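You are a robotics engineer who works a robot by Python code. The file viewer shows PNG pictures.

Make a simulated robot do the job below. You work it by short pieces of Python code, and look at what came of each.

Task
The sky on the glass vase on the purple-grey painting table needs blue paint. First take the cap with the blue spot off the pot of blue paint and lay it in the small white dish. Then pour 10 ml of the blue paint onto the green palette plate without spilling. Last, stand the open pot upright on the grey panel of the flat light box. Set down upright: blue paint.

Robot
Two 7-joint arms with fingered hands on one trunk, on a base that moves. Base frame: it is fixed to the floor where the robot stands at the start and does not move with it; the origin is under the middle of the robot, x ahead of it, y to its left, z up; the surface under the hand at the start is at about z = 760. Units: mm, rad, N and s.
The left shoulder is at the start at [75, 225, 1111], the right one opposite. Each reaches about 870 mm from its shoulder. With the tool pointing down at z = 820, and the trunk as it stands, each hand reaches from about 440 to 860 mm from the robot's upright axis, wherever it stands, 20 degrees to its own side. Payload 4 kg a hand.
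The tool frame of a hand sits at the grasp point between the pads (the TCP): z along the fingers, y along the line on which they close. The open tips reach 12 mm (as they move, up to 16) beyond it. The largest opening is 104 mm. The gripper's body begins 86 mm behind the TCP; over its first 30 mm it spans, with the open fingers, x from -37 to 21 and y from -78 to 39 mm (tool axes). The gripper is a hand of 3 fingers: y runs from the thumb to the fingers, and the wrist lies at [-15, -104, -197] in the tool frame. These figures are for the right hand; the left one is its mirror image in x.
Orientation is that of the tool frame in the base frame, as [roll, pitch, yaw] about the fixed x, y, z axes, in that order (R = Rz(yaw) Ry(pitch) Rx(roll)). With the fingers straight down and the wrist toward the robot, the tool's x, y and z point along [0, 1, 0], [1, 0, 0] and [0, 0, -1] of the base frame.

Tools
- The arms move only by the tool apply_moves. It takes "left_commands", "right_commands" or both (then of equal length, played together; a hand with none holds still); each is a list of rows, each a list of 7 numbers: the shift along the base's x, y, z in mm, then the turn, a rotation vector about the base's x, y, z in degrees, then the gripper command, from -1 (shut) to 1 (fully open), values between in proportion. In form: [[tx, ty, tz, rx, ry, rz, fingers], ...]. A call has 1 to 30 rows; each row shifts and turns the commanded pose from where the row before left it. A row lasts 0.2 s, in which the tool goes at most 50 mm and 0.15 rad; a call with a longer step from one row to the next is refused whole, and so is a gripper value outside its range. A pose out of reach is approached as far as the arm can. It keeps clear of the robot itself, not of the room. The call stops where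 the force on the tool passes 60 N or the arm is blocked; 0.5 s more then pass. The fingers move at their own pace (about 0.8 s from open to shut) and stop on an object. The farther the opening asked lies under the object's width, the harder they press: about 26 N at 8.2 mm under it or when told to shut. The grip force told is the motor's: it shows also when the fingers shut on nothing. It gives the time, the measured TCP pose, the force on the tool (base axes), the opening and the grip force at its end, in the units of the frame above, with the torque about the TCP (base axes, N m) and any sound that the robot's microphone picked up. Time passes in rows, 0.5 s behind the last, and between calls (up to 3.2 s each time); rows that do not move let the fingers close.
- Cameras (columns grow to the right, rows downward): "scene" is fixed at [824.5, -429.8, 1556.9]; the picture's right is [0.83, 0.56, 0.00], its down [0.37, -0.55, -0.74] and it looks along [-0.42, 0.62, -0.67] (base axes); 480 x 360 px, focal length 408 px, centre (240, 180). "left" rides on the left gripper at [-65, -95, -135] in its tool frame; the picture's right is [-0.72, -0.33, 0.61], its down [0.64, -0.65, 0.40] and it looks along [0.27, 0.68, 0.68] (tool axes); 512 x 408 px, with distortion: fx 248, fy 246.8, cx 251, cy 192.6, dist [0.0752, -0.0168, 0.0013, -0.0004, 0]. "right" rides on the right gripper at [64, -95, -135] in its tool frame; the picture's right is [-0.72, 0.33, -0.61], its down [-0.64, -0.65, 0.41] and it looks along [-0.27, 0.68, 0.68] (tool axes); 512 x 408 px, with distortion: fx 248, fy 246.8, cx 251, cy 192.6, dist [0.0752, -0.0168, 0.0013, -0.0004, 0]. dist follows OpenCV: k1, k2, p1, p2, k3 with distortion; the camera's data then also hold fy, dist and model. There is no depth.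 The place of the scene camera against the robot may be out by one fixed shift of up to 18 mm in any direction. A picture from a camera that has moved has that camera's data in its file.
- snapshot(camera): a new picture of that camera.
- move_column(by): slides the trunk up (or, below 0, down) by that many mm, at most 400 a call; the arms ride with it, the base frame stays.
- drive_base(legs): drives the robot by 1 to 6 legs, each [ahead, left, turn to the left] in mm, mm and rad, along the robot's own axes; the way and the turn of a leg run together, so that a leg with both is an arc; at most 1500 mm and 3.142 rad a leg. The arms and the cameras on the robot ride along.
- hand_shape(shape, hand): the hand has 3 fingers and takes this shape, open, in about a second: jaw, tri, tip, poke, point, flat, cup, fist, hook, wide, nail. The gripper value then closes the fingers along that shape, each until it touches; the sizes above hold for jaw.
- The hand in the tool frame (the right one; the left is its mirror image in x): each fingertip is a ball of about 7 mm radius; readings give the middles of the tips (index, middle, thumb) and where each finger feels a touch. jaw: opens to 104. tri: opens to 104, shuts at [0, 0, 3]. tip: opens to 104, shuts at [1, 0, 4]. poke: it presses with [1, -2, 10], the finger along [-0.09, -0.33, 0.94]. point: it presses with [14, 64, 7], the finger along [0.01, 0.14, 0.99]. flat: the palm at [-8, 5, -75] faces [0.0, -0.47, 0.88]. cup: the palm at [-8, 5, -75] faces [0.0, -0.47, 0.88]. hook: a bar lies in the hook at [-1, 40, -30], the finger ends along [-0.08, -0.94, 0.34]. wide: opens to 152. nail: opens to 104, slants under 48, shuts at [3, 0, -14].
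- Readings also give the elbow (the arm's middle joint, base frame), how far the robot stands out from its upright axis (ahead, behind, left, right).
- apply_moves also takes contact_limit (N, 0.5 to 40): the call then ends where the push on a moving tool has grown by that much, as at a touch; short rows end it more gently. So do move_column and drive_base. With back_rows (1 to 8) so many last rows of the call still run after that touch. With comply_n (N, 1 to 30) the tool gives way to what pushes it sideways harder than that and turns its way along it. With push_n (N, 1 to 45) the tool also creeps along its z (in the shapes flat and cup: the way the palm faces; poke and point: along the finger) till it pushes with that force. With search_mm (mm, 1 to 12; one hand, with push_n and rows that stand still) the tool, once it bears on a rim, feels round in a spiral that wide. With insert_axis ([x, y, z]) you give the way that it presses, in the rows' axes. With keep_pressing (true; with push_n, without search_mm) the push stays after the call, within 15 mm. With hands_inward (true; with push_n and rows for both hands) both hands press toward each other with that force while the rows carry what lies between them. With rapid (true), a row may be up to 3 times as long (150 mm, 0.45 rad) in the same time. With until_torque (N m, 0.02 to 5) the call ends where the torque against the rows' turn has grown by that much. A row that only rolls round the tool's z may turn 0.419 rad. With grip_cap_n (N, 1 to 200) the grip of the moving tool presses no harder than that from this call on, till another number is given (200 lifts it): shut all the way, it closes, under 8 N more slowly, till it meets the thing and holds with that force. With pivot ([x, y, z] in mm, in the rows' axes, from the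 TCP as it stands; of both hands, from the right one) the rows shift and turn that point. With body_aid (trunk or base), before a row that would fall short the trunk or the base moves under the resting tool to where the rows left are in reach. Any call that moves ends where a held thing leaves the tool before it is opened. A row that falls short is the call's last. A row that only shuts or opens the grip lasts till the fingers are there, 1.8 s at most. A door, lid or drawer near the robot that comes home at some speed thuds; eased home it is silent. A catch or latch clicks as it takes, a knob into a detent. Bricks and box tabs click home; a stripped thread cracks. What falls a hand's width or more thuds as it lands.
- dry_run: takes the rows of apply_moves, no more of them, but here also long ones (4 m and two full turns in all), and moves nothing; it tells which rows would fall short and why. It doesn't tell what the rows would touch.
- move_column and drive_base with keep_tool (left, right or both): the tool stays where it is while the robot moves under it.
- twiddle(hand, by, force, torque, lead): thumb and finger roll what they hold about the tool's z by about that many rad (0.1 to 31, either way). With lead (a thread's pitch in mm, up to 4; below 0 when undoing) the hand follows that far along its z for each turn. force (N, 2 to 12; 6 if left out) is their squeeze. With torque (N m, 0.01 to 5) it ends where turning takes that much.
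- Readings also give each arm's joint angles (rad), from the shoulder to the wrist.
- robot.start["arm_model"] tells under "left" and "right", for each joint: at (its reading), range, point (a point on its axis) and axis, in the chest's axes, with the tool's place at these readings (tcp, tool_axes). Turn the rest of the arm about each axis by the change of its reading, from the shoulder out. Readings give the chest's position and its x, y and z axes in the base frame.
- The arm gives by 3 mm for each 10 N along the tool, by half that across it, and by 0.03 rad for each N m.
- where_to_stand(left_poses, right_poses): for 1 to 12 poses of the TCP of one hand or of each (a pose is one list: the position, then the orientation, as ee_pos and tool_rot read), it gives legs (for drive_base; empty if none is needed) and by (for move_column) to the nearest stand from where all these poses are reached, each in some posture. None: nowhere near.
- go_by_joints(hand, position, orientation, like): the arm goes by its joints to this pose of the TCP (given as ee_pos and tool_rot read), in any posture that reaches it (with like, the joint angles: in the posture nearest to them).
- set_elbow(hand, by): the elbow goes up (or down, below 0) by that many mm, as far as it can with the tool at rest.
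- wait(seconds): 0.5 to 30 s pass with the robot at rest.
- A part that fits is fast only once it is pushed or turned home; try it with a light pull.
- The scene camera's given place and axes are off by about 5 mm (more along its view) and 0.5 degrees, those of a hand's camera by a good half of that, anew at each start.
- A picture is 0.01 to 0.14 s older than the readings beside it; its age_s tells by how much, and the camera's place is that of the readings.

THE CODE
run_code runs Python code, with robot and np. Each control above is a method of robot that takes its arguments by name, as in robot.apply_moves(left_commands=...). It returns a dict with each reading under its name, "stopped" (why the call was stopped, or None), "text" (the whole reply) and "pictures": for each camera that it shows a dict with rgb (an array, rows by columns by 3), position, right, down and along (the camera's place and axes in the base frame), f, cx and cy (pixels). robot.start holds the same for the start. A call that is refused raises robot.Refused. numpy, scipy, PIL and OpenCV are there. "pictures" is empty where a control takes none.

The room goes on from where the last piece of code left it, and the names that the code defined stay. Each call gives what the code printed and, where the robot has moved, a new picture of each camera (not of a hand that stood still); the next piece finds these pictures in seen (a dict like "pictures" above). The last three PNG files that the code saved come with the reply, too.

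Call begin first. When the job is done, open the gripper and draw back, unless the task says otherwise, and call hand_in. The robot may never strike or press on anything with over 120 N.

Request:
begin()

```text
The code runs in /workdir/runs/start0.
t: 0.0
left_ee_pos: [475.2, 385.8, 1014.6]
left_tool_rot: [-3.141, 0.001, 1.571]
left_contact_force: [-0.2, -0.1, 0.7]
left_ft_torque: [0.01, 0.02, 0.02]
left_opening: 103.9
left_gripper_force: 0.0
left_shape: jaw
left_fingertips: [[-6.6, 58.5, 3.5], [11.1, 59.6, 4.8], [-0.8, -58.9, 2.3]]
left_joint angles: [0.26, 1.166, 0.342, 2.154, 1.176, -1.719, 0.471]
left_elbow: [152.3, 519.9, 1005.5]
right_ee_pos: [510.8, -1.8, 1050.8]
right_tool_rot: [-3.14, 0.002, 1.569]
right_contact_force: [-0.6, 0.0, 0.0]
right_ft_torque: [-0.01, 0.01, 0.04]
right_opening: 103.5
right_gripper_force: 0.1
right_shape: jaw
right_fingertips: [[6.4, 58.0, 3.1], [-10.8, 60.1, 4.2], [0.2, -58.9, 1.7]]
right_joint angles: [1.618, 0.799, -1.073, 2.028, -1.946, 1.702, -1.634]
right_elbow: [382.4, -335.8, 1197.8]
trunk travel left (down, up): [-525.0, 415.0]
robot x, y, heading: [0.5, 4.0, 0.006]
stands out: [586.0, 305.0, 598.0, 396.0]
chest position: [2.8, 2.7, 1109.7]
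chest axes: [[1.0, 0.0, -0.0023], [0.0, 1.0, -0.0014], [0.0023, 0.0014, 1.0]]
at 0 s; pictures: scene, right, left
```

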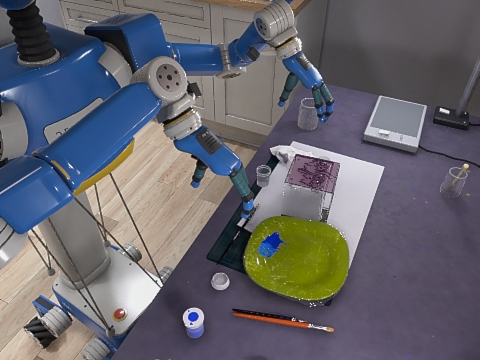

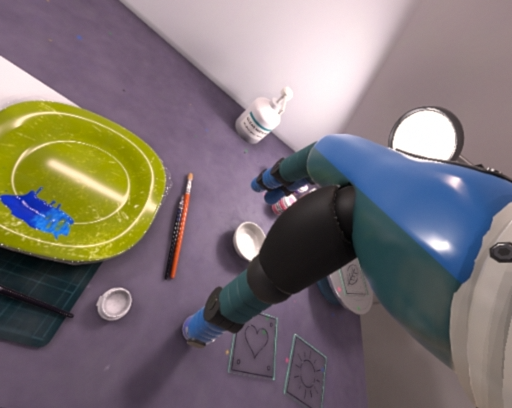

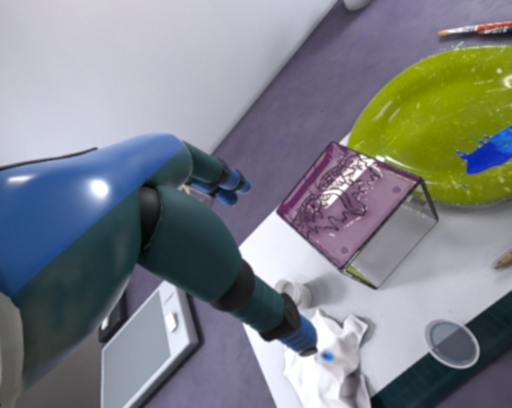

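```python
from PIL import Image
import os, json
print(robot.start.keys())
for k,v in robot.start.items():
    if k not in ('pictures','text'): print(k, v)
for c,p in robot.start['pictures'].items():
    print(c,{k:v for k,v in p.items() if k!='rgb'})
    Image.fromarray(p['rgb']).resize((p['rgb'].shape[1]*3,p['rgb'].shape[0]*3),Image.LANCZOS).save(f'{c}_big.png')
print(os.getcwd(), os.listdir('.'))
print([m for m in dir(robot) if not m.startswith('_')])
```

```text
dict_keys(['stopped', 'text', 't', 'left_ee_pos', 'left_tool_rot', 'left_contact_force', 'left_ft_torque', 'left_opening', 'left_gripper_force', 'left_shape', 'left_fingertips', 'left_joint angles', 'left_elbow', 'right_ee_pos', 'right_tool_rot', 'right_contact_force', 'right_ft_torque', 'right_opening', 'right_gripper_force', 'right_shape', 'right_fingertips', 'right_joint angles', 'right_elbow', 'trunk travel left (down, up)', 'robot x, y, heading', 'stands out', 'chest position', 'chest axes', 'pictures', 'arm_model'])
stopped None
t 0.0
left_ee_pos [475.2, 385.8, 1014.6]
left_tool_rot [-3.141, 0.001, 1.571]
left_contact_force [-0.2, -0.1, 0.7]
left_ft_torque [0.01, 0.02, 0.02]
left_opening 103.9
left_gripper_force 0.0
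left_shape jaw
left_fingertips [[-6.6, 58.5, 3.5], [11.1, 59.6, 4.8], [-0.8, -58.9, 2.3]]
left_joint angles [0.26, 1.166, 0.342, 2.154, 1.176, -1.719, 0.471]
left_elbow [152.3, 519.9, 1005.5]
right_ee_pos [510.8, -1.8, 1050.8]
right_tool_rot [-3.14, 0.002, 1.569]
right_contact_force [-0.6, 0.0, 0.0]
right_ft_torque [-0.01, 0.01, 0.04]
right_opening 103.5
right_gripper_force 0.1
right_shape jaw
right_fingertips [[6.4, 58.0, 3.1], [-10.8, 60.1, 4.2], [0.2, -58.9, 1.7]]
right_joint angles [1.618, 0.799, -1.073, 2.028, -1.946, 1.702, -1.634]
right_elbow [382.4, -335.8, 1197.8]
trunk travel left (down, up) [-525.0, 415.0]
robot x, y, heading [0.5, 4.0, 0.006]
stands out [586.0, 305.0, 598.0, 396.0]
chest position [2.8, 2.7, 1109.7]
chest axes [[1.0, 0.0, -0.0023], [0.0, 1.0, -0.0014], [0.0023, 0.0014, 1.0]]
arm_model {'left': {'at': [0.26058, 1.1664, 0.34139, 2.15321, 1.17688, -1.71915, 0.47176], 'range': [[-1.15192, 2.96706], [-0.40143, 2.56563], [-2.56563, 2.56563], [0.03491, 2.51327], [-2.86234, 2.86234], [-2.00713, 2.00713], [-3.00197, 3.00197]], 'point': [[67.4, 153.4, 1.2], [72.8, 223.2, 2.0], [88.9, 310.9, -33.6], [151.7, 517.3, -100.7], [232.5, 495.1, -34.6], [365.8, 397.0, 106.7], [399.0, 397.1, 62.9]], 'axis': [[0.0007, -0.9549, -0.2969], [0.9657, -0.0765, 0.2482], [-0.1677, -0.9134, 0.371], [0.5103, -0.4024, -0.7601], [-0.6123, 0.4507, -0.6496], [-0.3619, -0.8902, -0.2766], [-0.6047, -0.0016, 0.7964]], 'slides': [False, False, False, False, False, False, False], 'tcp': [470.9, 382.3, -90.2], 'tool_axes': [[0.0, 1.0, 0.002], [1.0, 0.0, 0.0036], [0.0036, 0.002, -1.0]]}, 'right': {'at': [1.61827, 0.79988, -1.07303, 2.02737, -1.94604, 1.70117, -1.63363], 'range': [[-1.15192, 2.96706], [-0.40143, 2.56563], [-2.56563, 2.56563], [0.03491, 2.51327], [-2.86234, 2.86234], [-2.00713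, 2.00713], [-3.00197, 3.00197]], 'point': [[67.4, -156.6, 0.8], [88.0, -220.2, 21.5], [172.2, -263.0, 39.0], [380.4, -336.4, 87.4], [406.2, -235.4, 110.3], [399.8, -20.2, 141.4], [433.0, -20.1, 97.6]], 'axis': [[-0.0007, -0.9558, 0.2941], [0.0497, -0.2938, -0.9546], [0.8762, -0.4459, 0.1828], [-0.2725, -0.1455, 0.9511], [-0.0296, 0.9893, 0.1429], [-0.7949, 0.0634, -0.6034], [0.6047, 0.0017, -0.7965]], 'slides': [False, False, False, False, False, False, False], 'tcp': [504.9, -4.7, -55.5], 'tool_axes': [[-0.0005, 1.0, 0.0017], [1.0, 0.0005, 0.0036], [0.0036, 0.0017, -1.0]]}}
scene {'position': array([ 824.5, -429.8, 1556.9]), 'right': array([0.8288, 0.5595, 0.    ]), 'down': array([ 0.3734, -0.5532, -0.7447]), 'along': array([-0.4166,  0.6172, -0.6674]), 'f': 408.5, 'cx': 240.0, 'cy': 180.0, 'age_s': 0.091}
right {'position': array([ 413.8,   63.1, 1185.4]), 'right': array([ 0.3276, -0.718 ,  0.6142]), 'down': array([-0.6527, -0.642 , -0.4023]), 'along': array([ 0.6831, -0.2692, -0.6789]), 'f': 248.0, 'cx': 251.0, 'cy': 192.6, 'fy': 246.8, 'dist': array([ 0.0752, -0.0168,  0.0013, -0.0004,  0.    ]), 'model': 'radial', 'age_s': 0.105}
left {'position': array([ 380.4,  320.1, 1149.2]), 'right': array([-0.3266, -0.719 , -0.6136]), 'down': array([-0.6525,  0.6411, -0.4039]), 'along': array([ 0.6838,  0.2685, -0.6785]), 'f': 248.0, 'cx': 251.0, 'cy': 192.6, 'fy': 246.8, 'dist': array([ 0.0752, -0.0168,  0.0013, -0.0004,  0.    ]), 'model': 'radial', 'age_s': 0.085}
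/workdir/runs/start0 ['now.json', '.link', '.new', 'left_big.png', '.mark', '.shown', 'printed.txt', 'scene_big.png', 'pics', 'right_big.png']
['Refused', 'start']
at 0 s; pictures: scene_big.png, right_big.png, left_big.png
```

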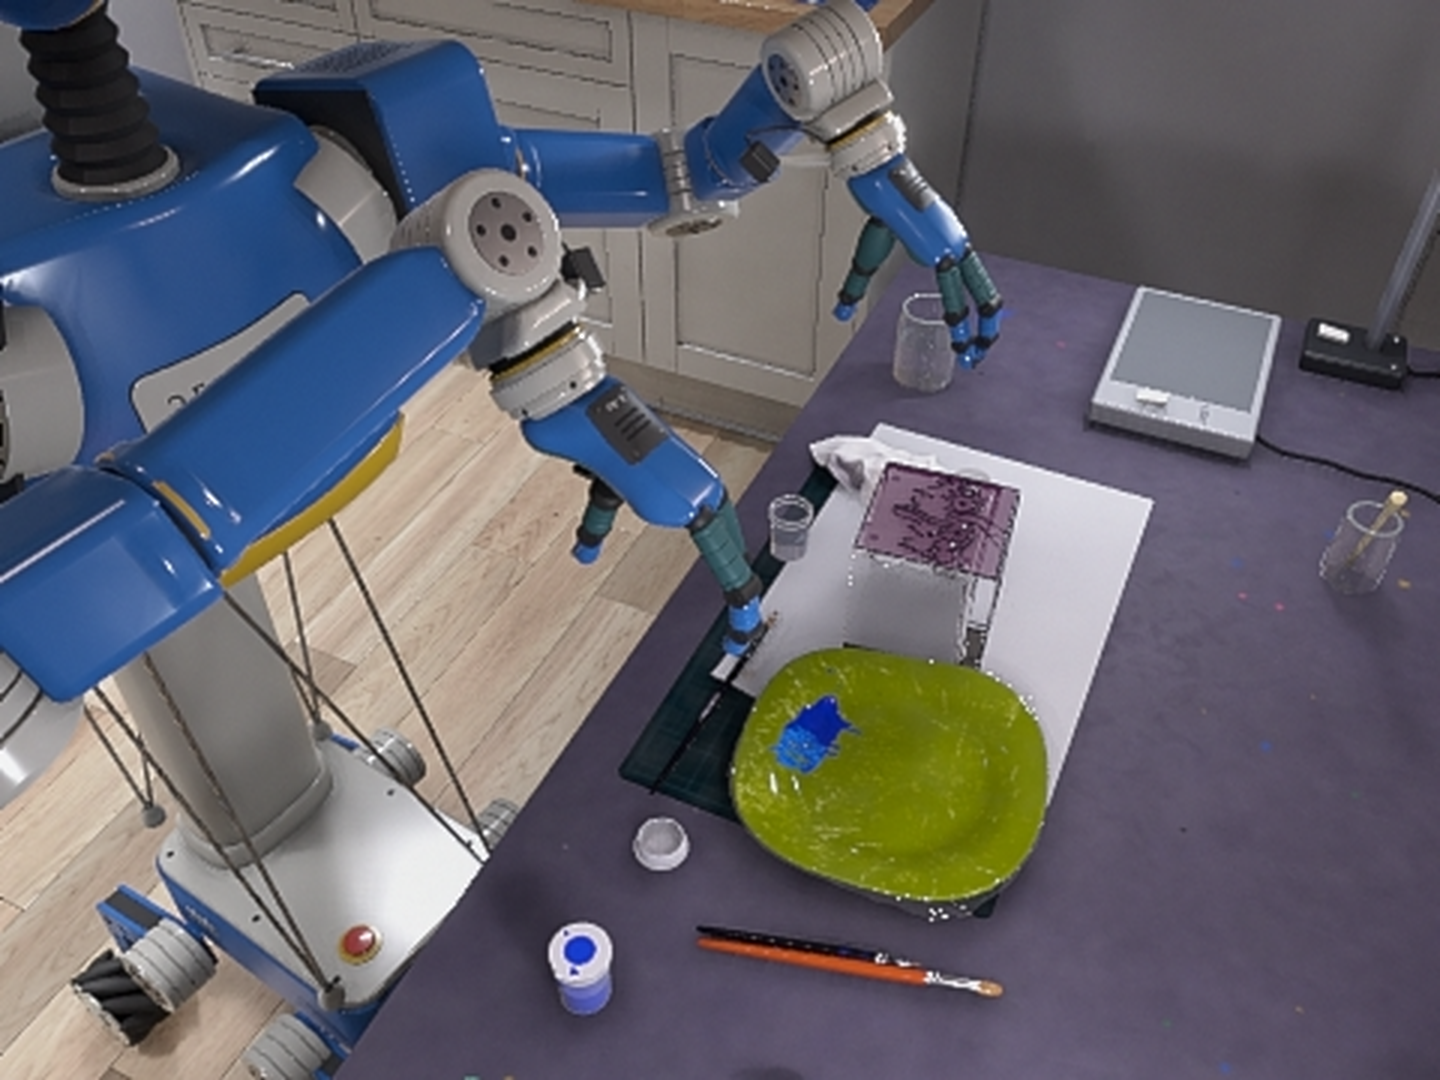

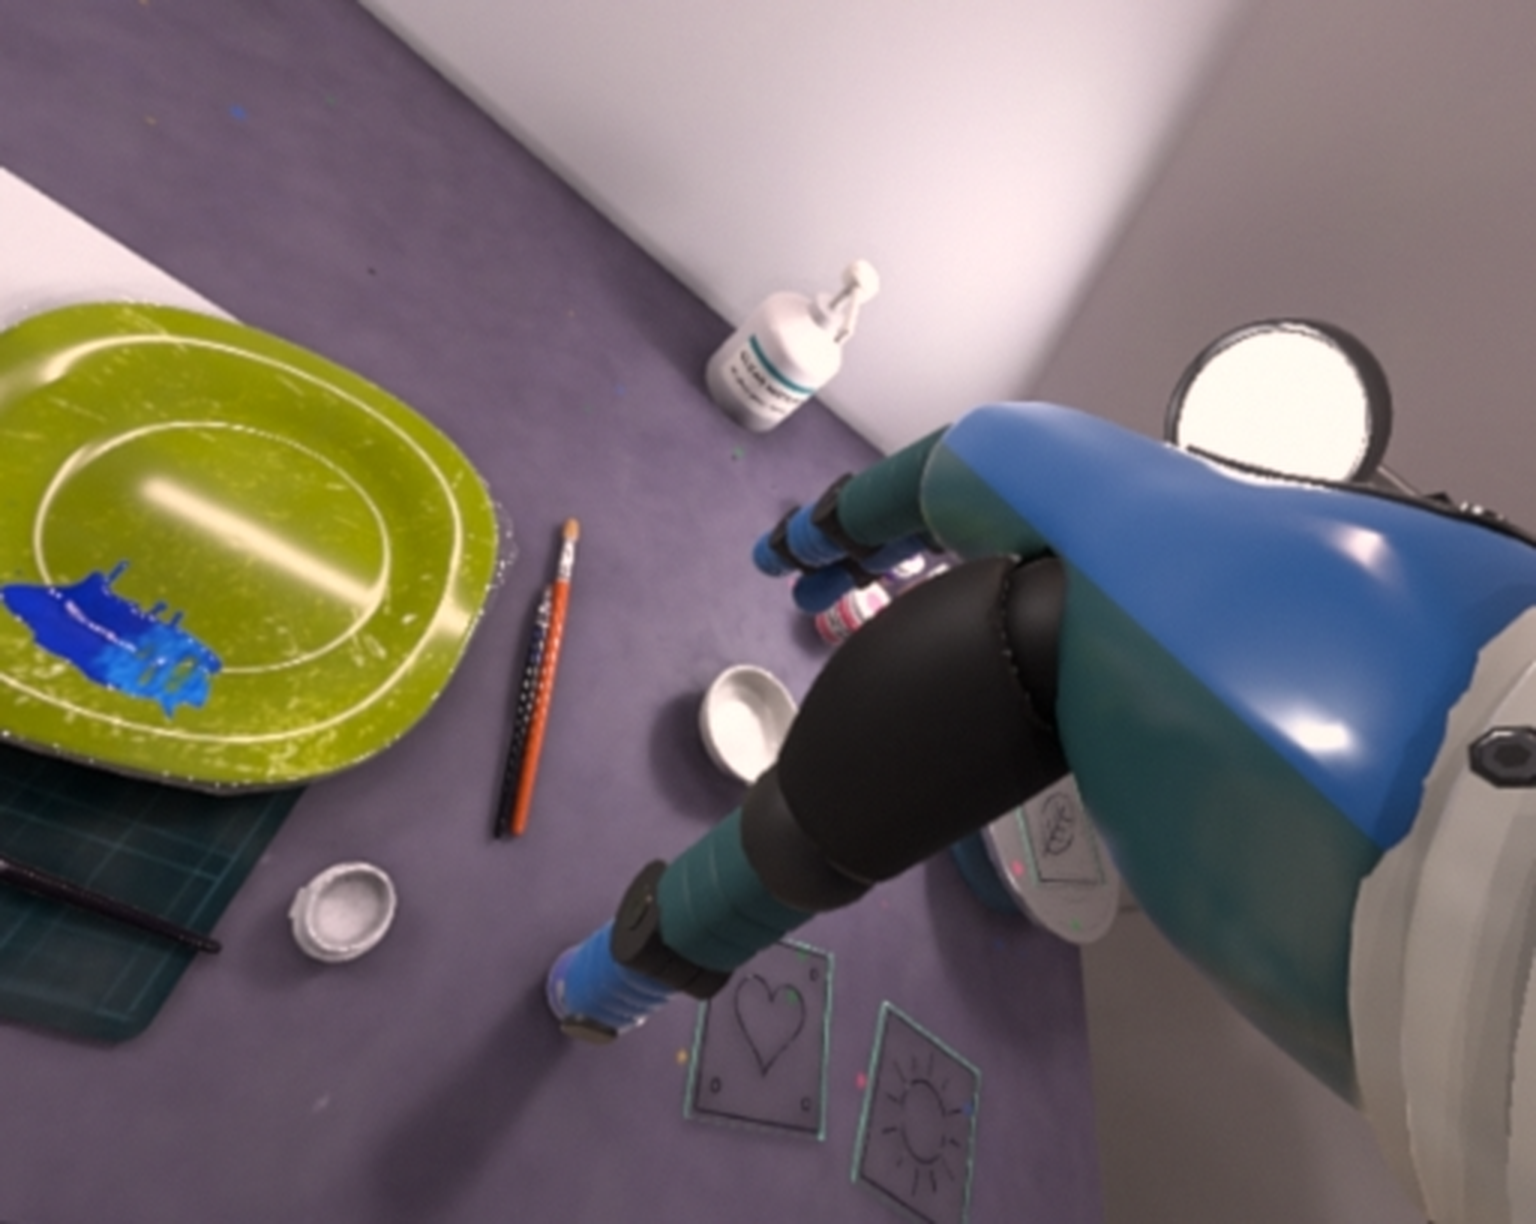

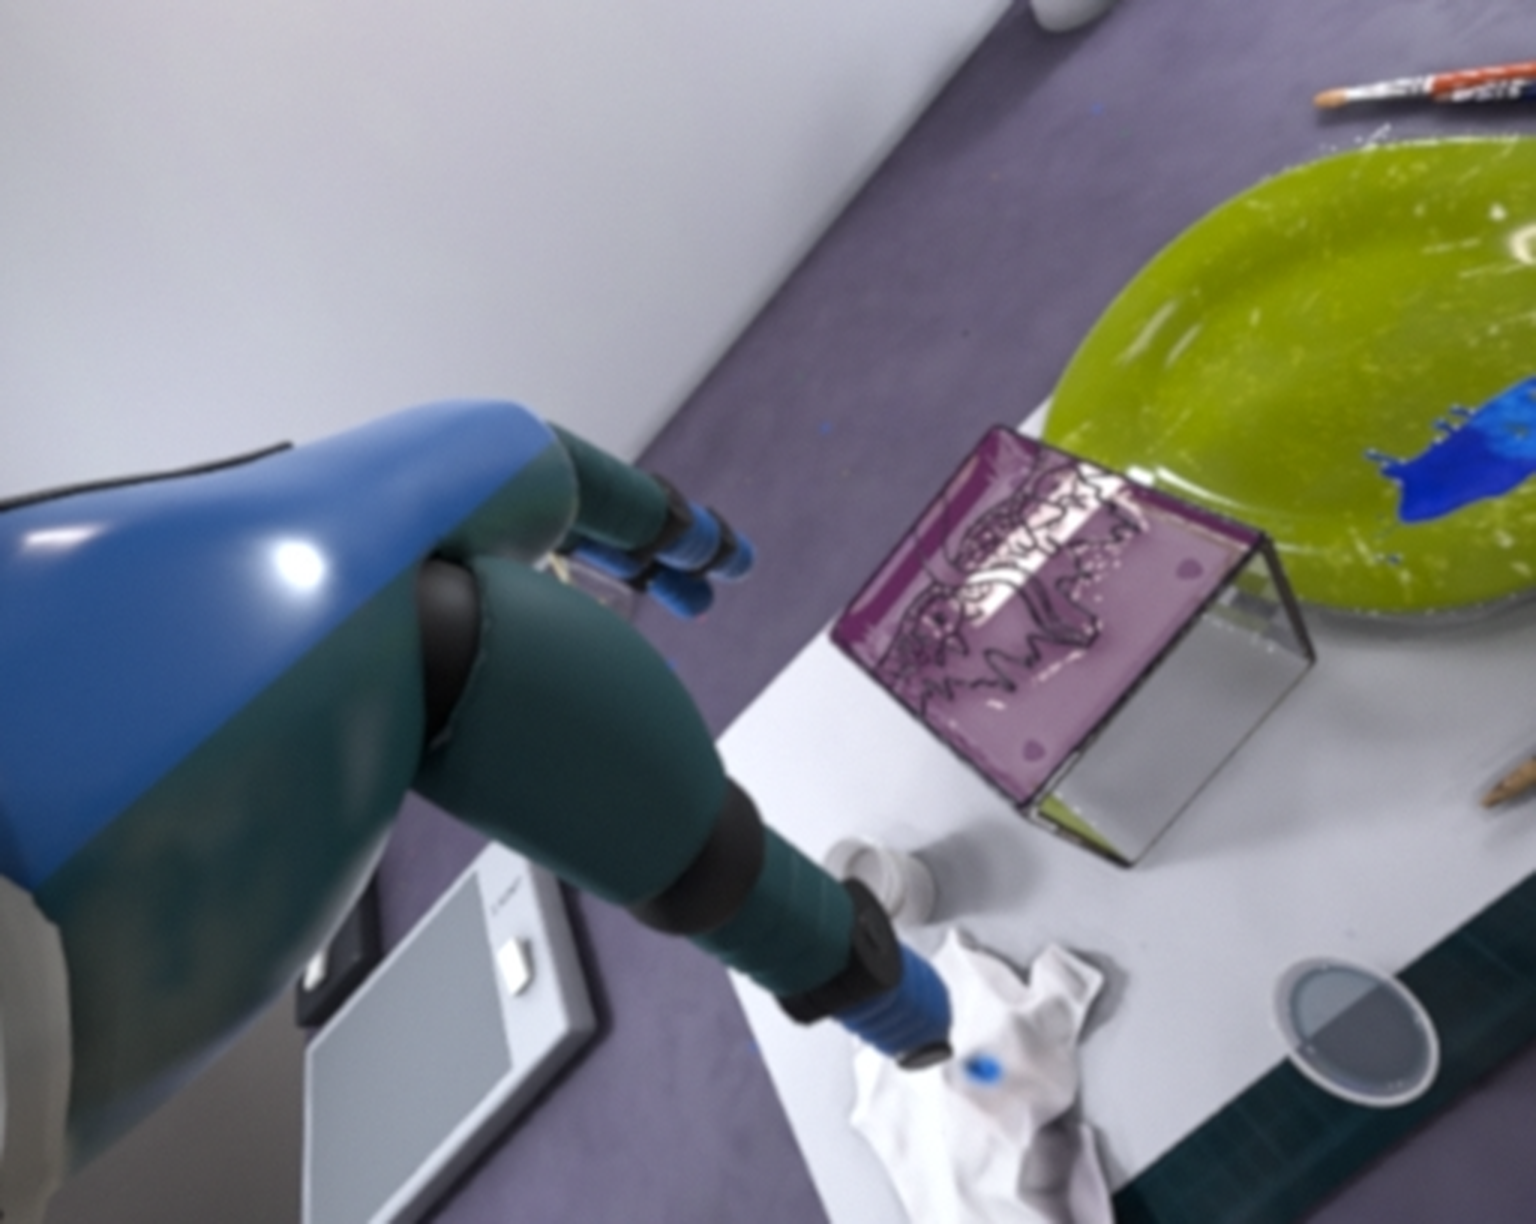

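```python
import cv2, time
from scipy.spatial.transform import Rotation as Rot
np.set_printoptions(precision=1, suppress=True, linewidth=160)
def K(p): return np.array([[p['f'],0,p['cx']],[0,p.get('fy',p['f']),p['cy']],[0,0,1.]])
def D(p): return np.array(p.get('dist',np.zeros(5)),float)
def RC(p): return np.array([p['right'],p['down'],p['along']],float).T
def ray(p,u,v):
    q=cv2.undistortPoints(np.array([[[u,v]]],float),K(p),D(p))[0,0]
    d=RC(p)@np.array([q[0],q[1],1]); return np.array(p['position'],float), d/np.linalg.norm(d)
def onz(p,u,v,z):
    o,d=ray(p,u,v); return o+d*(z-o[2])/d[2]
def proj(p,X):
    X=np.atleast_2d(np.array(X,float)); c=(X-np.array(p['position']))@RC(p)
    return cv2.projectPoints(c,np.zeros(3),np.zeros(3),K(p),D(p))[0][:,0]
def tri(*obs):
    A=np.zeros((3,3));b=np.zeros(3);rs=[]
    for p,u,v in obs:
        o,d=ray(p,u,v);M=np.eye(3)-np.outer(d,d);A+=M;b+=M@o;rs.append((o,M))
    X=np.linalg.solve(A,b); return X,[round(float(np.linalg.norm(M@(X-o))),1) for o,M in rs]
def crop(p,u0,v0,u1,v1,s=6,name='crop.png',pts=None):
    im=Image.fromarray(p['rgb']).crop((u0,v0,u1,v1)).resize(((u1-u0)*s,(v1-v0)*s),Image.BICUBIC)
    a=np.array(im)
    if pts is not None:
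        for u,v in pts: cv2.circle(a,(int(round((u+.5-u0)*s)),int(round((v+.5-v0)*s))),2,(255,0,0),-1)
    Image.fromarray(a).save(name); return a
def ortho(p,z,x0,x1,y0,y1,s=2,name='ortho.png',grid=50):
    # up = +x, left = +y
    xs=np.arange(x1,x0,-1/s); ys=np.arange(y1,y0,-1/s)
    X,Y=np.meshgrid(xs,ys,indexing='ij'); P=np.stack([X,Y,np.full_like(X,z)],-1).reshape(-1,3)
    c=(P-np.array(p['position']))@RC(p); x=c[:,0]/c[:,2]; y=c[:,1]/c[:,2]; r2=x*x+y*y; k=D(p)
    rad=1+k[0]*r2+k[1]*r2*r2
    xd=x*rad+2*k[2]*x*y+k[3]*(r2+2*x*x); yd=y*rad+k[2]*(r2+2*y*y)+2*k[3]*x*y
    u=p['f']*xd+p['cx']; v=p.get('fy',p['f'])*yd+p['cy']; bad=(c[:,2]<1)|(r2>3.5); u[bad]=-10
    a=cv2.remap(p['rgb'],u.reshape(X.shape).astype('f4'),v.reshape(X.shape).astype('f4'),cv2.INTER_CUBIC)
    if grid:
        b=a.copy()
        for gx in range(int(np.ceil(x0/grid))*grid,int(x1),grid):
            r=int((x1-gx)*s); cv2.line(b,(0,r),(a.shape[1],r),(255,255,0),1); cv2.putText(a,str(gx),(2,r-2),0,.45,(255,255,0),1);cv2.putText(b,str(gx),(2,r-2),0,.45,(255,255,0),1)
        for gy in range(int(np.ceil(y0/grid))*grid,int(y1),grid):
            c_=int((y1-gy)*s); cv2.line(b,(c_,0),(c_,a.shape[0]),(255,255,0),1); cv2.putText(a,str(gy),(c_+2,12),0,.45,(255,255,0),1);cv2.putText(b,str(gy),(c_+2,12),0,.45,(255,255,0),1)
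        a=cv2.addWeighted(a,.7,b,.3,0)
    if name: Image.fromarray(a).save(name)
    return a
S0=robot.start['pictures']
ortho(S0['scene'],760,300,1100,-450,900,1,'o_s.png',100)
ortho(S0['right'],760,300,1100,-750,400,1,'o_r.png',100)
ortho(S0['left'],760,300,1100,-300,900,1,'o_l.png',100)
print(tri((S0['scene'],220.5,281),(S0['right'],114.5,303.5)))
print(tri((S0['scene'],333,329.6),(S0['right'],190,173.5),(S0['left'],440,33)))
print(tri((S0['scene'],217.5,264),(S0['right'],72.5,315)))
```

```text
(array([489.5,  -1. , 761.3]), [6.9, 6.9])
(array([752.2,  34.8, 764.7]), [8.4, 7.0, 1.5])
(array([457. ,  32.3, 763.5]), [7.3, 7.3])
at 0 s; pictures: o_s.png, o_r.png, o_l.png
```

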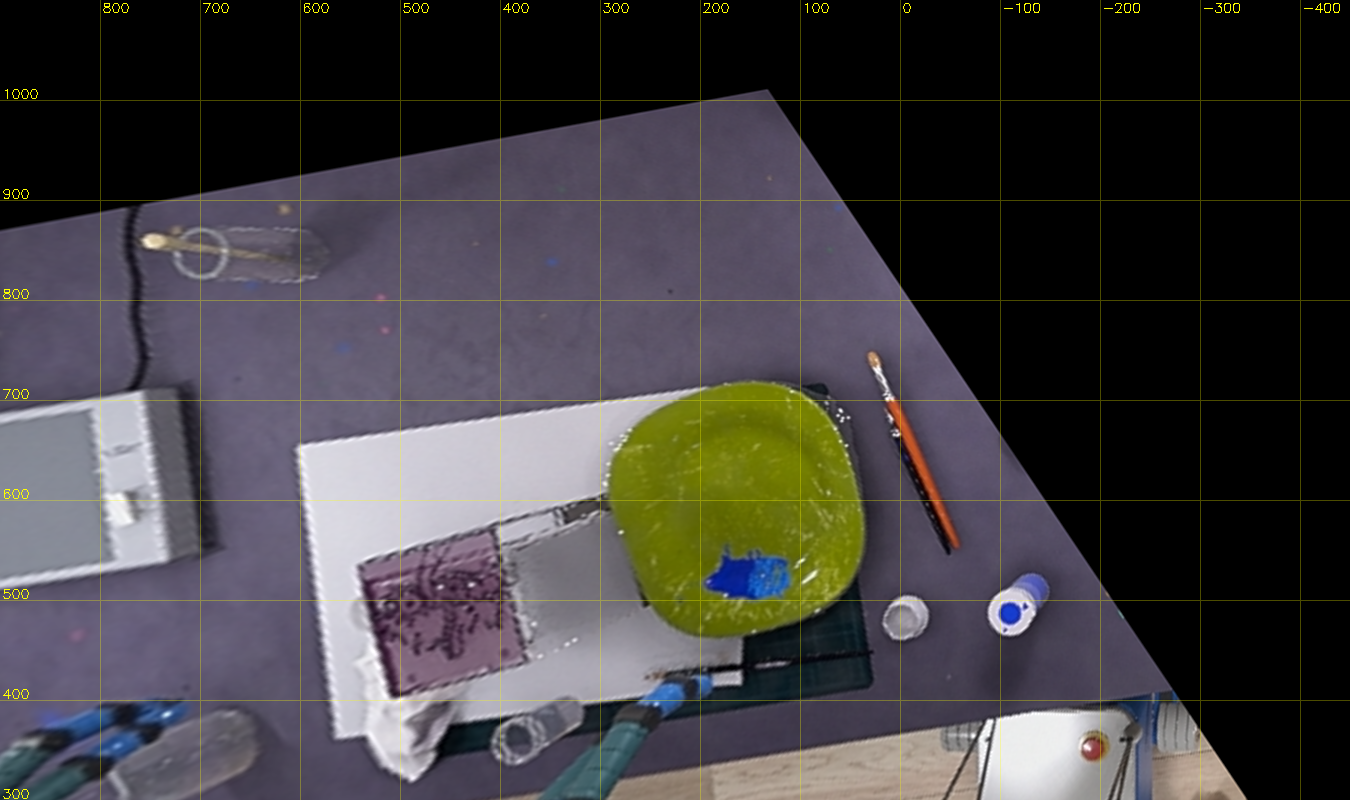

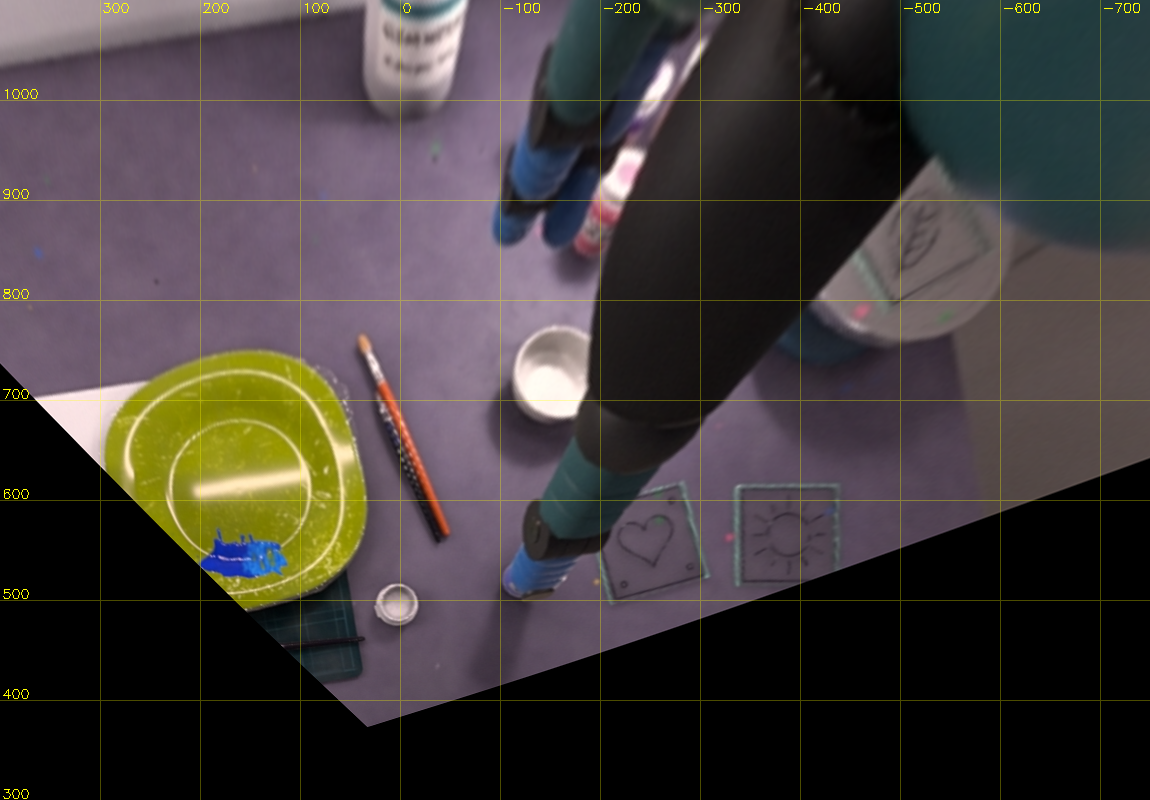

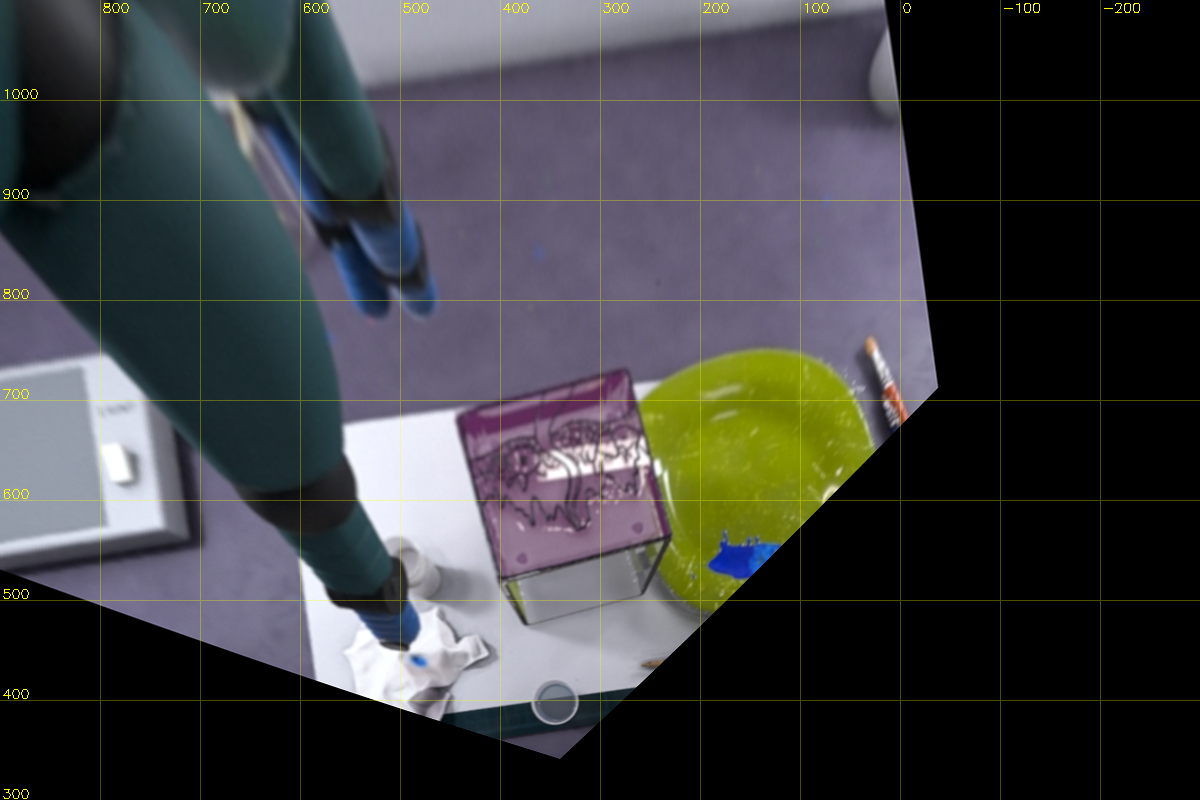

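```python
ST=dict(robot.start)
GR={'left':1.0,'right':1.0}
def upd(r):
    global ST
    for k,v in r.items():
        if k!='pictures': ST[k]=v
    return r
def pose(h): return np.array(ST[h+'_ee_pos'],float), Rot.from_euler('xyz',ST[h+'_tool_rot']).as_matrix()
def rpy(R): return list(Rot.from_matrix(R).as_euler('xyz'))
def g_of(op): return float(np.clip(op/104*2-1,-1,1))
def rows_to(h,p=None,R=None,g=None,step=30,astep=0.1,n=None,frm=None):
    p0,R0=pose(h) if frm is None else frm
    p=p0 if p is None else np.array(p,float); R=R0 if R is None else R
    rv=Rot.from_matrix(R@R0.T).as_rotvec(); d=p-p0
    if n is None: n=int(max(1,np.ceil(np.linalg.norm(d)/step),np.ceil(np.linalg.norm(rv)/astep)))
    g=GR[h] if g is None else g
    return [list(d/n)+list(np.degrees(rv/n))+[g] for _ in range(n)]
def brief(h,r=None):
    r=ST
    print(h,'t',r['t'],'pos',r[h+'_ee_pos'],'rot',r[h+'_tool_rot'],'F',r[h+'_contact_force'],'T',r[h+'_ft_torque'],'open',r[h+'_opening'],'gf',r[h+'_gripper_force'],'stop',r['stopped'])
def play(h,rows,quiet=False,**kw):
    for i in range(0,len(rows),30):
        r=upd(robot.apply_moves(**{h+'_commands':[[float(x) for x in row] for row in rows[i:i+30]]},**kw))
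        GR[h]=rows[min(i+29,len(rows)-1)][6]
        if r['stopped']: break
    if not quiet: brief(h)
    return r
def goto(h,p=None,R=None,g=None,step=30,astep=0.1,n=None,**kw):
    return play(h,rows_to(h,p,R,g,step,astep,n),**kw)
def snap(c):
    r=robot.snapshot(camera=c); return r['pictures'][c]
r=goto('right',[500,-170,960])
print(r['text'])
A1=snap('right')
crop(A1,0,0,512,408,3,'a.png');
```

```text
right t 2.6 pos [498.7, -171.0, 959.9] rot [-3.14, 0.002, 1.569] F [0.6, 0.3, -0.2] T [0.02, 0.02, -0.04] open 103.5 gf 0.0 stop None
t: 2.6
left_ee_pos: [475.1, 385.4, 1014.5]
left_tool_rot: [-3.141, 0.001, 1.571]
left_contact_force: [0.7, 0.3, -0.9]
left_ft_torque: [-0.03, 0.01, 0.01]
left_opening: 103.9
left_gripper_force: 0.1
left_shape: jaw
left_fingertips: [[-6.6, 58.5, 3.5], [11.1, 59.6, 4.8], [-0.8, -58.9, 2.3]]
left_joint angles: [0.26, 1.166, 0.342, 2.152, 1.178, -1.719, 0.469]
left_elbow: [152.3, 519.9, 1005.5]
right_ee_pos: [498.7, -171.0, 959.9]
right_tool_rot: [-3.14, 0.002, 1.569]
right_contact_force: [0.6, 0.3, -0.2]
right_ft_torque: [0.02, 0.02, -0.04]
right_opening: 103.5
right_gripper_force: 0.0
right_shape: jaw
right_fingertips: [[6.4, 58.0, 3.1], [-10.8, 60.1, 4.2], [0.2, -58.9, 1.7]]
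right_joint angles: [1.251, 1.339, -1.063, 2.335, -2.063, 1.386, -1.806]
right_elbow: [269.8, -485.6, 1158.8]
right joints allow a turn about the tool's z of: [5.236, -0.698]
trunk travel left (down, up): [-525.0, 415.0]
robot x, y, heading: [0.5, 4.0, 0.006]
stands out: [575.0, 305.0, 597.0, 549.0]
chest position: [2.0, 0.5, 1109.2]
chest axes: [[1.0, -0.0001, -0.0021], [0.0001, 1.0, -0.0006], [0.0021, 0.0006, 1.0]]
at 3 s; pictures: scene, right, a.png
```

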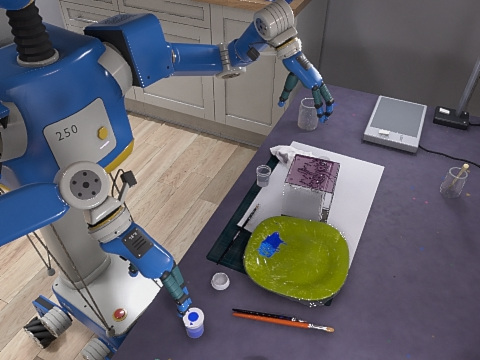

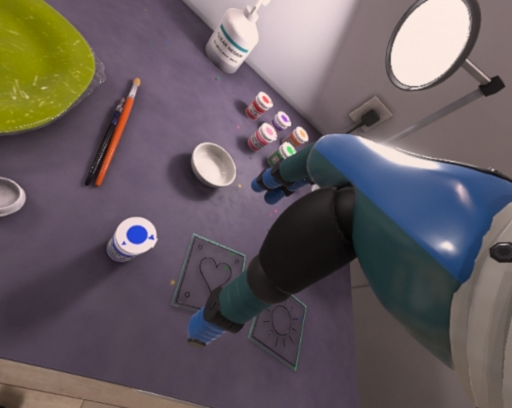

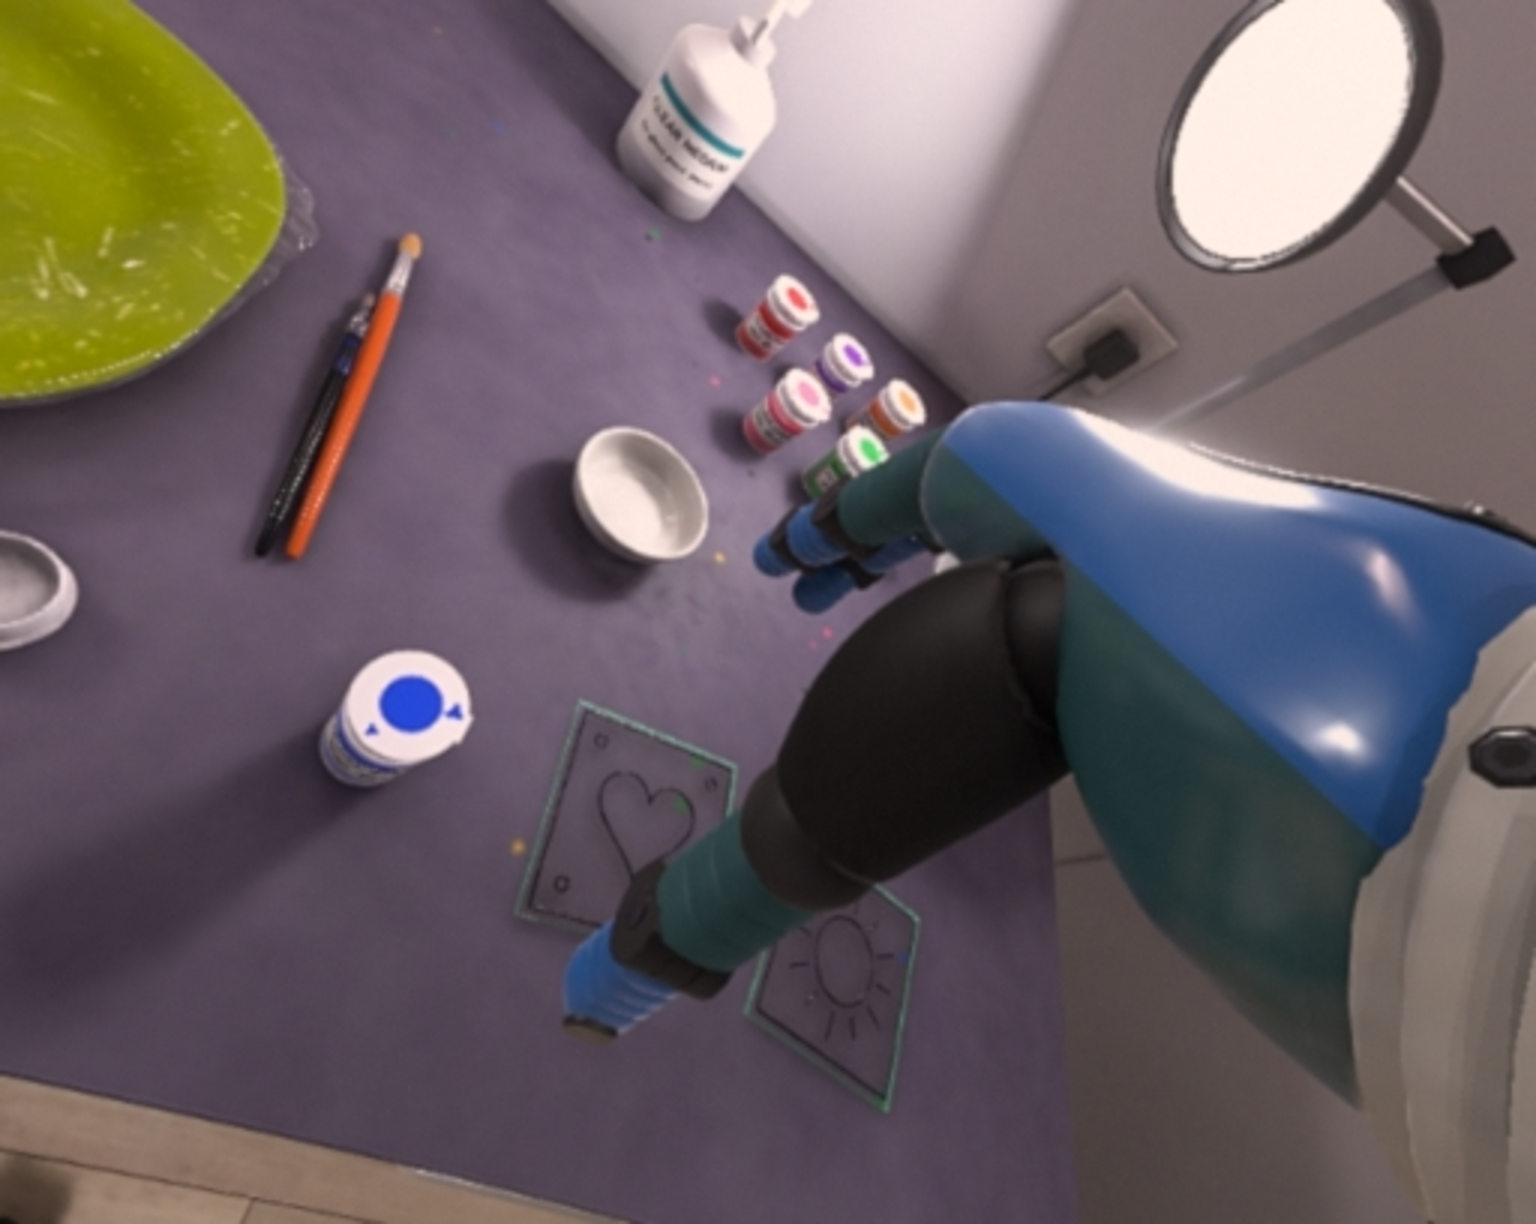

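```python
print(tri((S0['scene'],193,316),(A1,136.8,234.3)))
print(onz(A1,136.8,234.3,820))
goto('right',[520,-215,850])
A2=snap('right')
print(tri((S0['scene'],193,316),(A1,136.8,234.3)))
crop(A2,0,0,512,408,3,'a.png');
```

```text
(array([ 515.2, -126.6,  820. ]), [6.8, 6.8])
[ 518.8 -120.8  820. ]
right t 4.1 pos [519.6, -215.5, 851.0] rot [-3.14, 0.002, 1.571] F [0.3, 0.9, 0.4] T [0.02, 0.0, 0.01] open 103.5 gf 0.1 stop None
(array([ 515.2, -126.6,  820. ]), [6.8, 6.8])
at 4 s; pictures: scene, right, a.png
```

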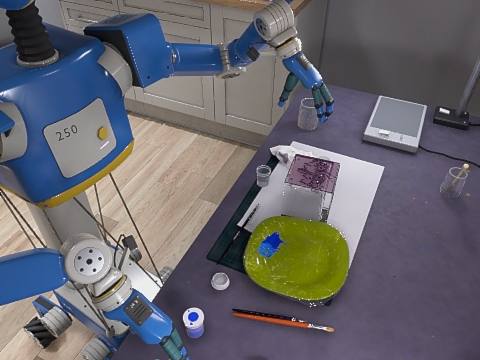

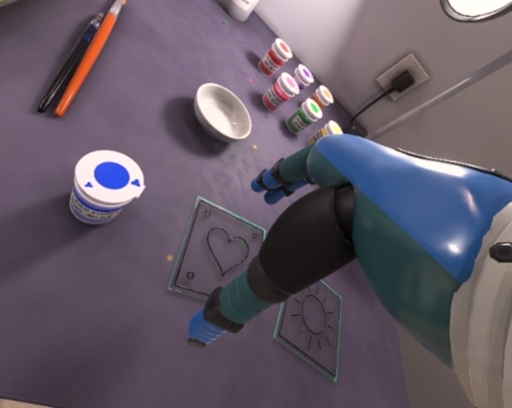

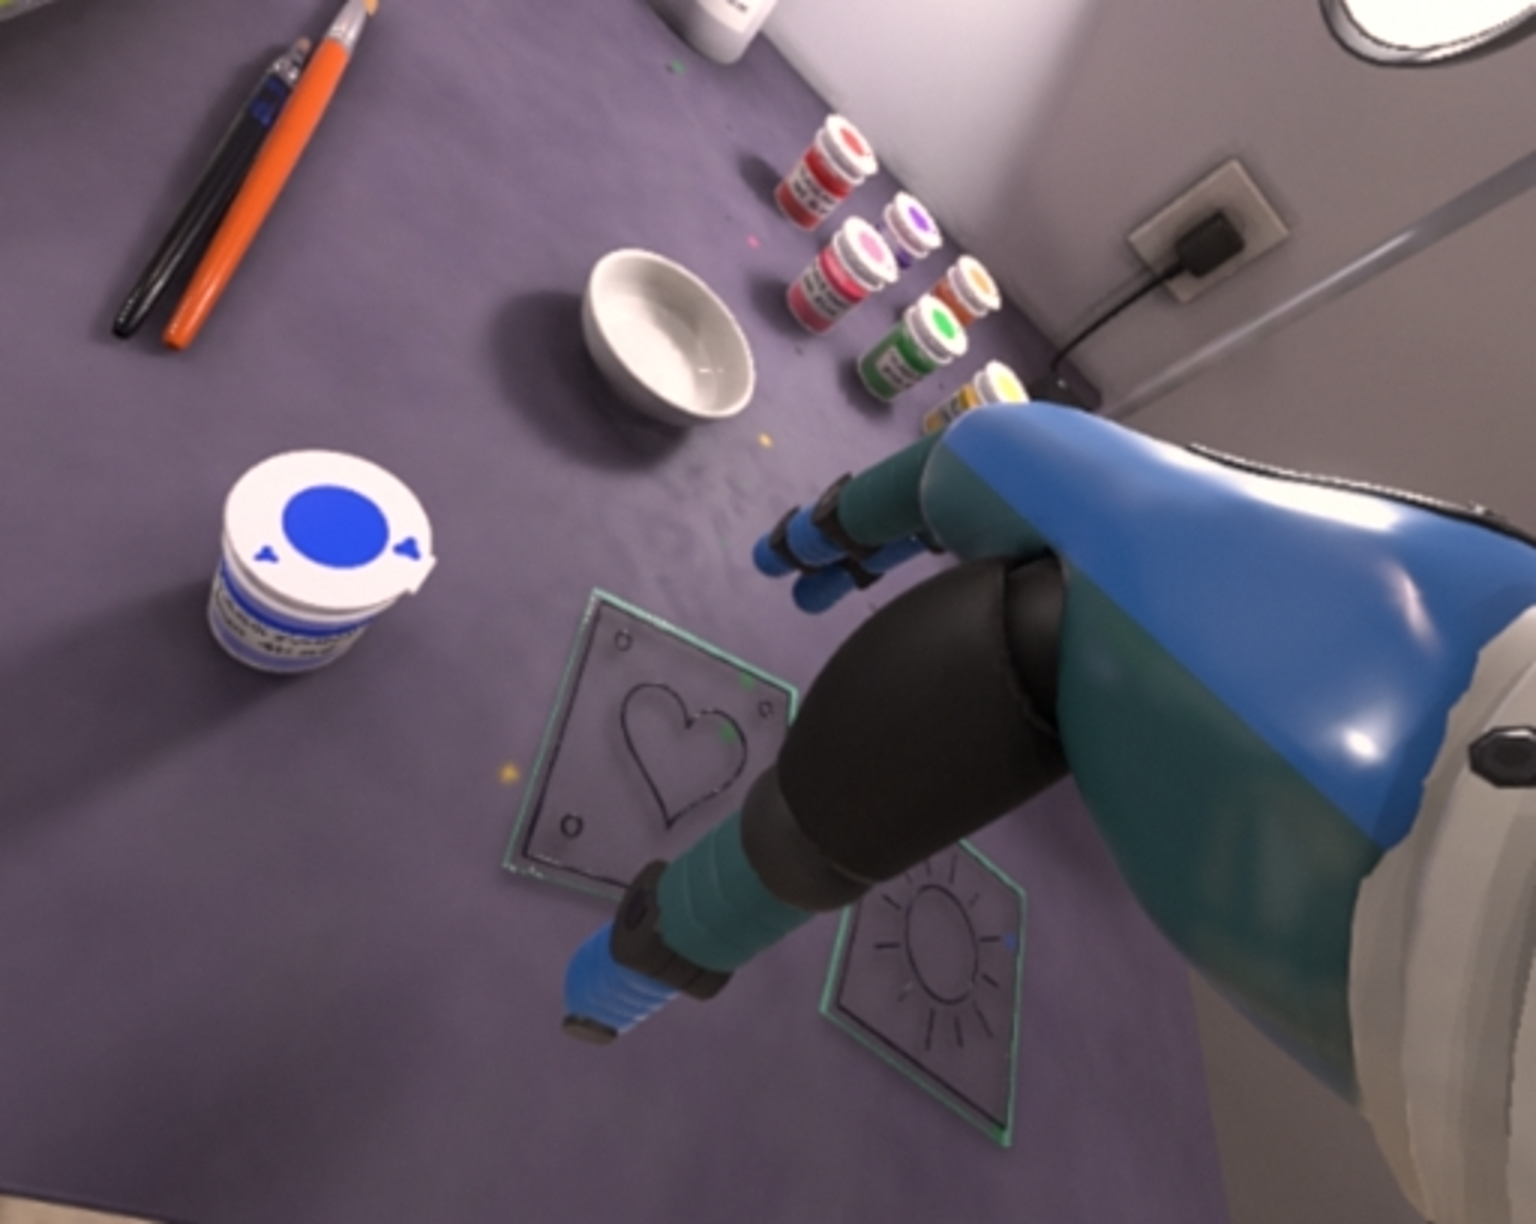

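```python
def bluespot(p,u,v,w=30):
    a=p['rgb'].astype(int); m=((a[...,2]-a[...,0])>90).astype('u1')
    n,l,st,ce=cv2.connectedComponentsWithStats(m)
    i=l[int(v),int(u)]; return ce[i], st[i]
print(bluespot(A1,137,234),bluespot(A2,112,175))
c1=bluespot(A1,137,234)[0]; c2=bluespot(A2,112,175)[0]
print(tri((A1,*c1),(A2,*c2)))
R0=pose('right')[1]
# tilt fingers forward by 35 deg => camera lower
Rt=Rot.from_euler('y',-35,degrees=True).as_matrix()@R0
rows=rows_to('right',[470,-195,870],Rt)
print(robot.dry_run(right_commands=rows)['text'])
```

```text
(array([136.6, 234.3]), array([127, 226,  20,  18, 292], dtype=int32)) (array([111.3, 175.1]), array([ 94, 162,  35,  27, 739], dtype=int32))
(array([ 520.3, -120.8,  816. ]), [0.1, 0.1])
right hand would fall short: row 4, 5, 6, 7 (row 4: joint 5 at its end (1 is at the shoulder); short by 4.0 mm and 0.052 rad; the last pose is in reach with the trunk moved by 50.0 mm; with body_aid the robot looks for a place from which the rows are in reach)
right fingertips at the last pose, as now bent (base frame): [[519.0, -188.0, 901.0], [521.0, -205.0, 900.0], [423.0, -194.0, 834.0]]
at 4 s; pictures: scene
```

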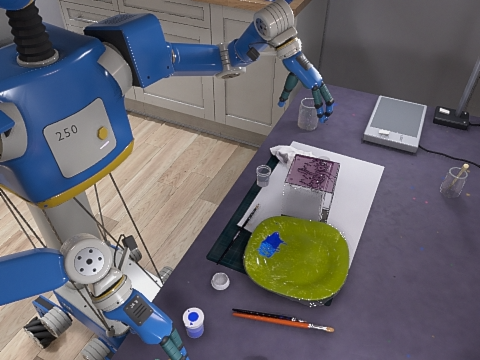

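```python
def Rx(a): return Rot.from_euler('x',a,degrees=True).as_matrix()
def Ry(a): return Rot.from_euler('y',a,degrees=True).as_matrix()
def Rz(a): return Rot.from_euler('z',a,degrees=True).as_matrix()
RD=np.array([[0,1,0],[1,0,0],[0,0,-1.]]).T
def RL(theta,yaw=0): return Rz(yaw)@Rx(-(90-theta))@RD   # left side grip, fingers toward -y, theta below horizontal
def RR(theta,yaw=0): return Rz(yaw)@Rx((90-theta))@RD
print(RL(30))
goto('right',[520,-215,950])
def P(p,R): return [float(x) for x in list(p)+rpy(R)]
r=robot.where_to_stand(left_poses=[P([520,-121,787],RL(25,0)),P([520,-40,810],RL(25,0)),P([600,180,850],RL(95,0))],right_poses=[P([520,-121,815],Rz(30)@RD),P([690,-140,800],Rz(30)@RD)])
print(r['text'])
print(robot.dry_run(left_commands=rows_to('left',[520,-40,900],RL(25)))['text'])
```

```text
[[ 0.   1.   0. ]
 [ 0.5  0.  -0.9]
 [-0.9  0.  -0.5]]
right t 6.0 pos [516.9, -213.5, 949.5] rot [-3.14, 0.002, 1.571] F [-0.5, 0.3, 1.2] T [-0.02, 0.04, 0.02] open 103.5 gf 0.1 stop None
legs: []
by: -100.0
every row is in reach
left fingertips at the last pose, as now bent (base frame): [[578.0, -47.0, 907.0], [579.0, -41.0, 891.0], [461.0, -44.0, 902.0]]
at 6 s; pictures: scene, right
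```

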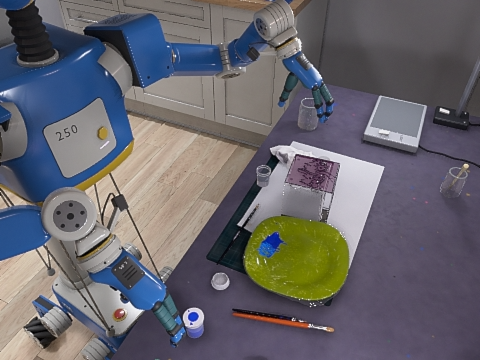

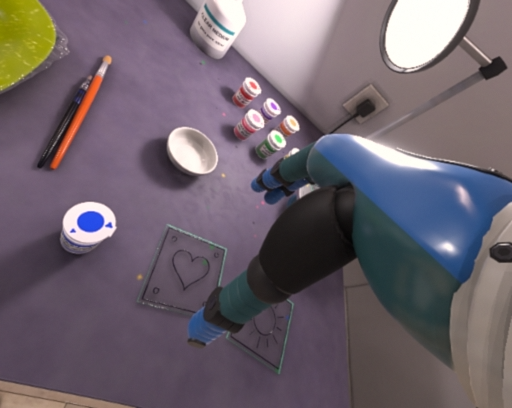

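```python
A3=seen['right']
print('socket',tri((A1,371,117),(A2,403,80),(A3,368,107)))
print('lamp',tri((A1,433,41),(A3,428,17),(S0['right'],426,139)))
print('lamp joint',tri((A1,492,86),(A3,493,68)))
print('dish',tri((A1,213.5,164.5),(A2,222.5,111),(A3,192,150.5)))
c3=bluespot(A3,91,221)[0]
print(tri((A1,*c1),(A2,*c2),(A3,*c3)))
ortho(A2,816,480,560,-165,-80,10,'a.png',10);
ortho(A2,760,480,560,-165,-80,10,'b.png',10);
```

```text
socket (array([1156.5, -410.2,  902.6]), [0.5, 2.5, 2.6])
lamp (array([ 995.9, -285.4, 1088.6]), [2.9, 2.3, 0.6])
lamp joint (array([1020.3, -434.7, 1120.4]), [1.2, 1.2])
dish (array([ 700.6, -143.6,  790.7]), [0.9, 0.8, 0.6])
(array([ 520.2, -120.9,  816.1]), [0.1, 0.1, 0.1])
at 6 s; pictures: a.png, b.png
```

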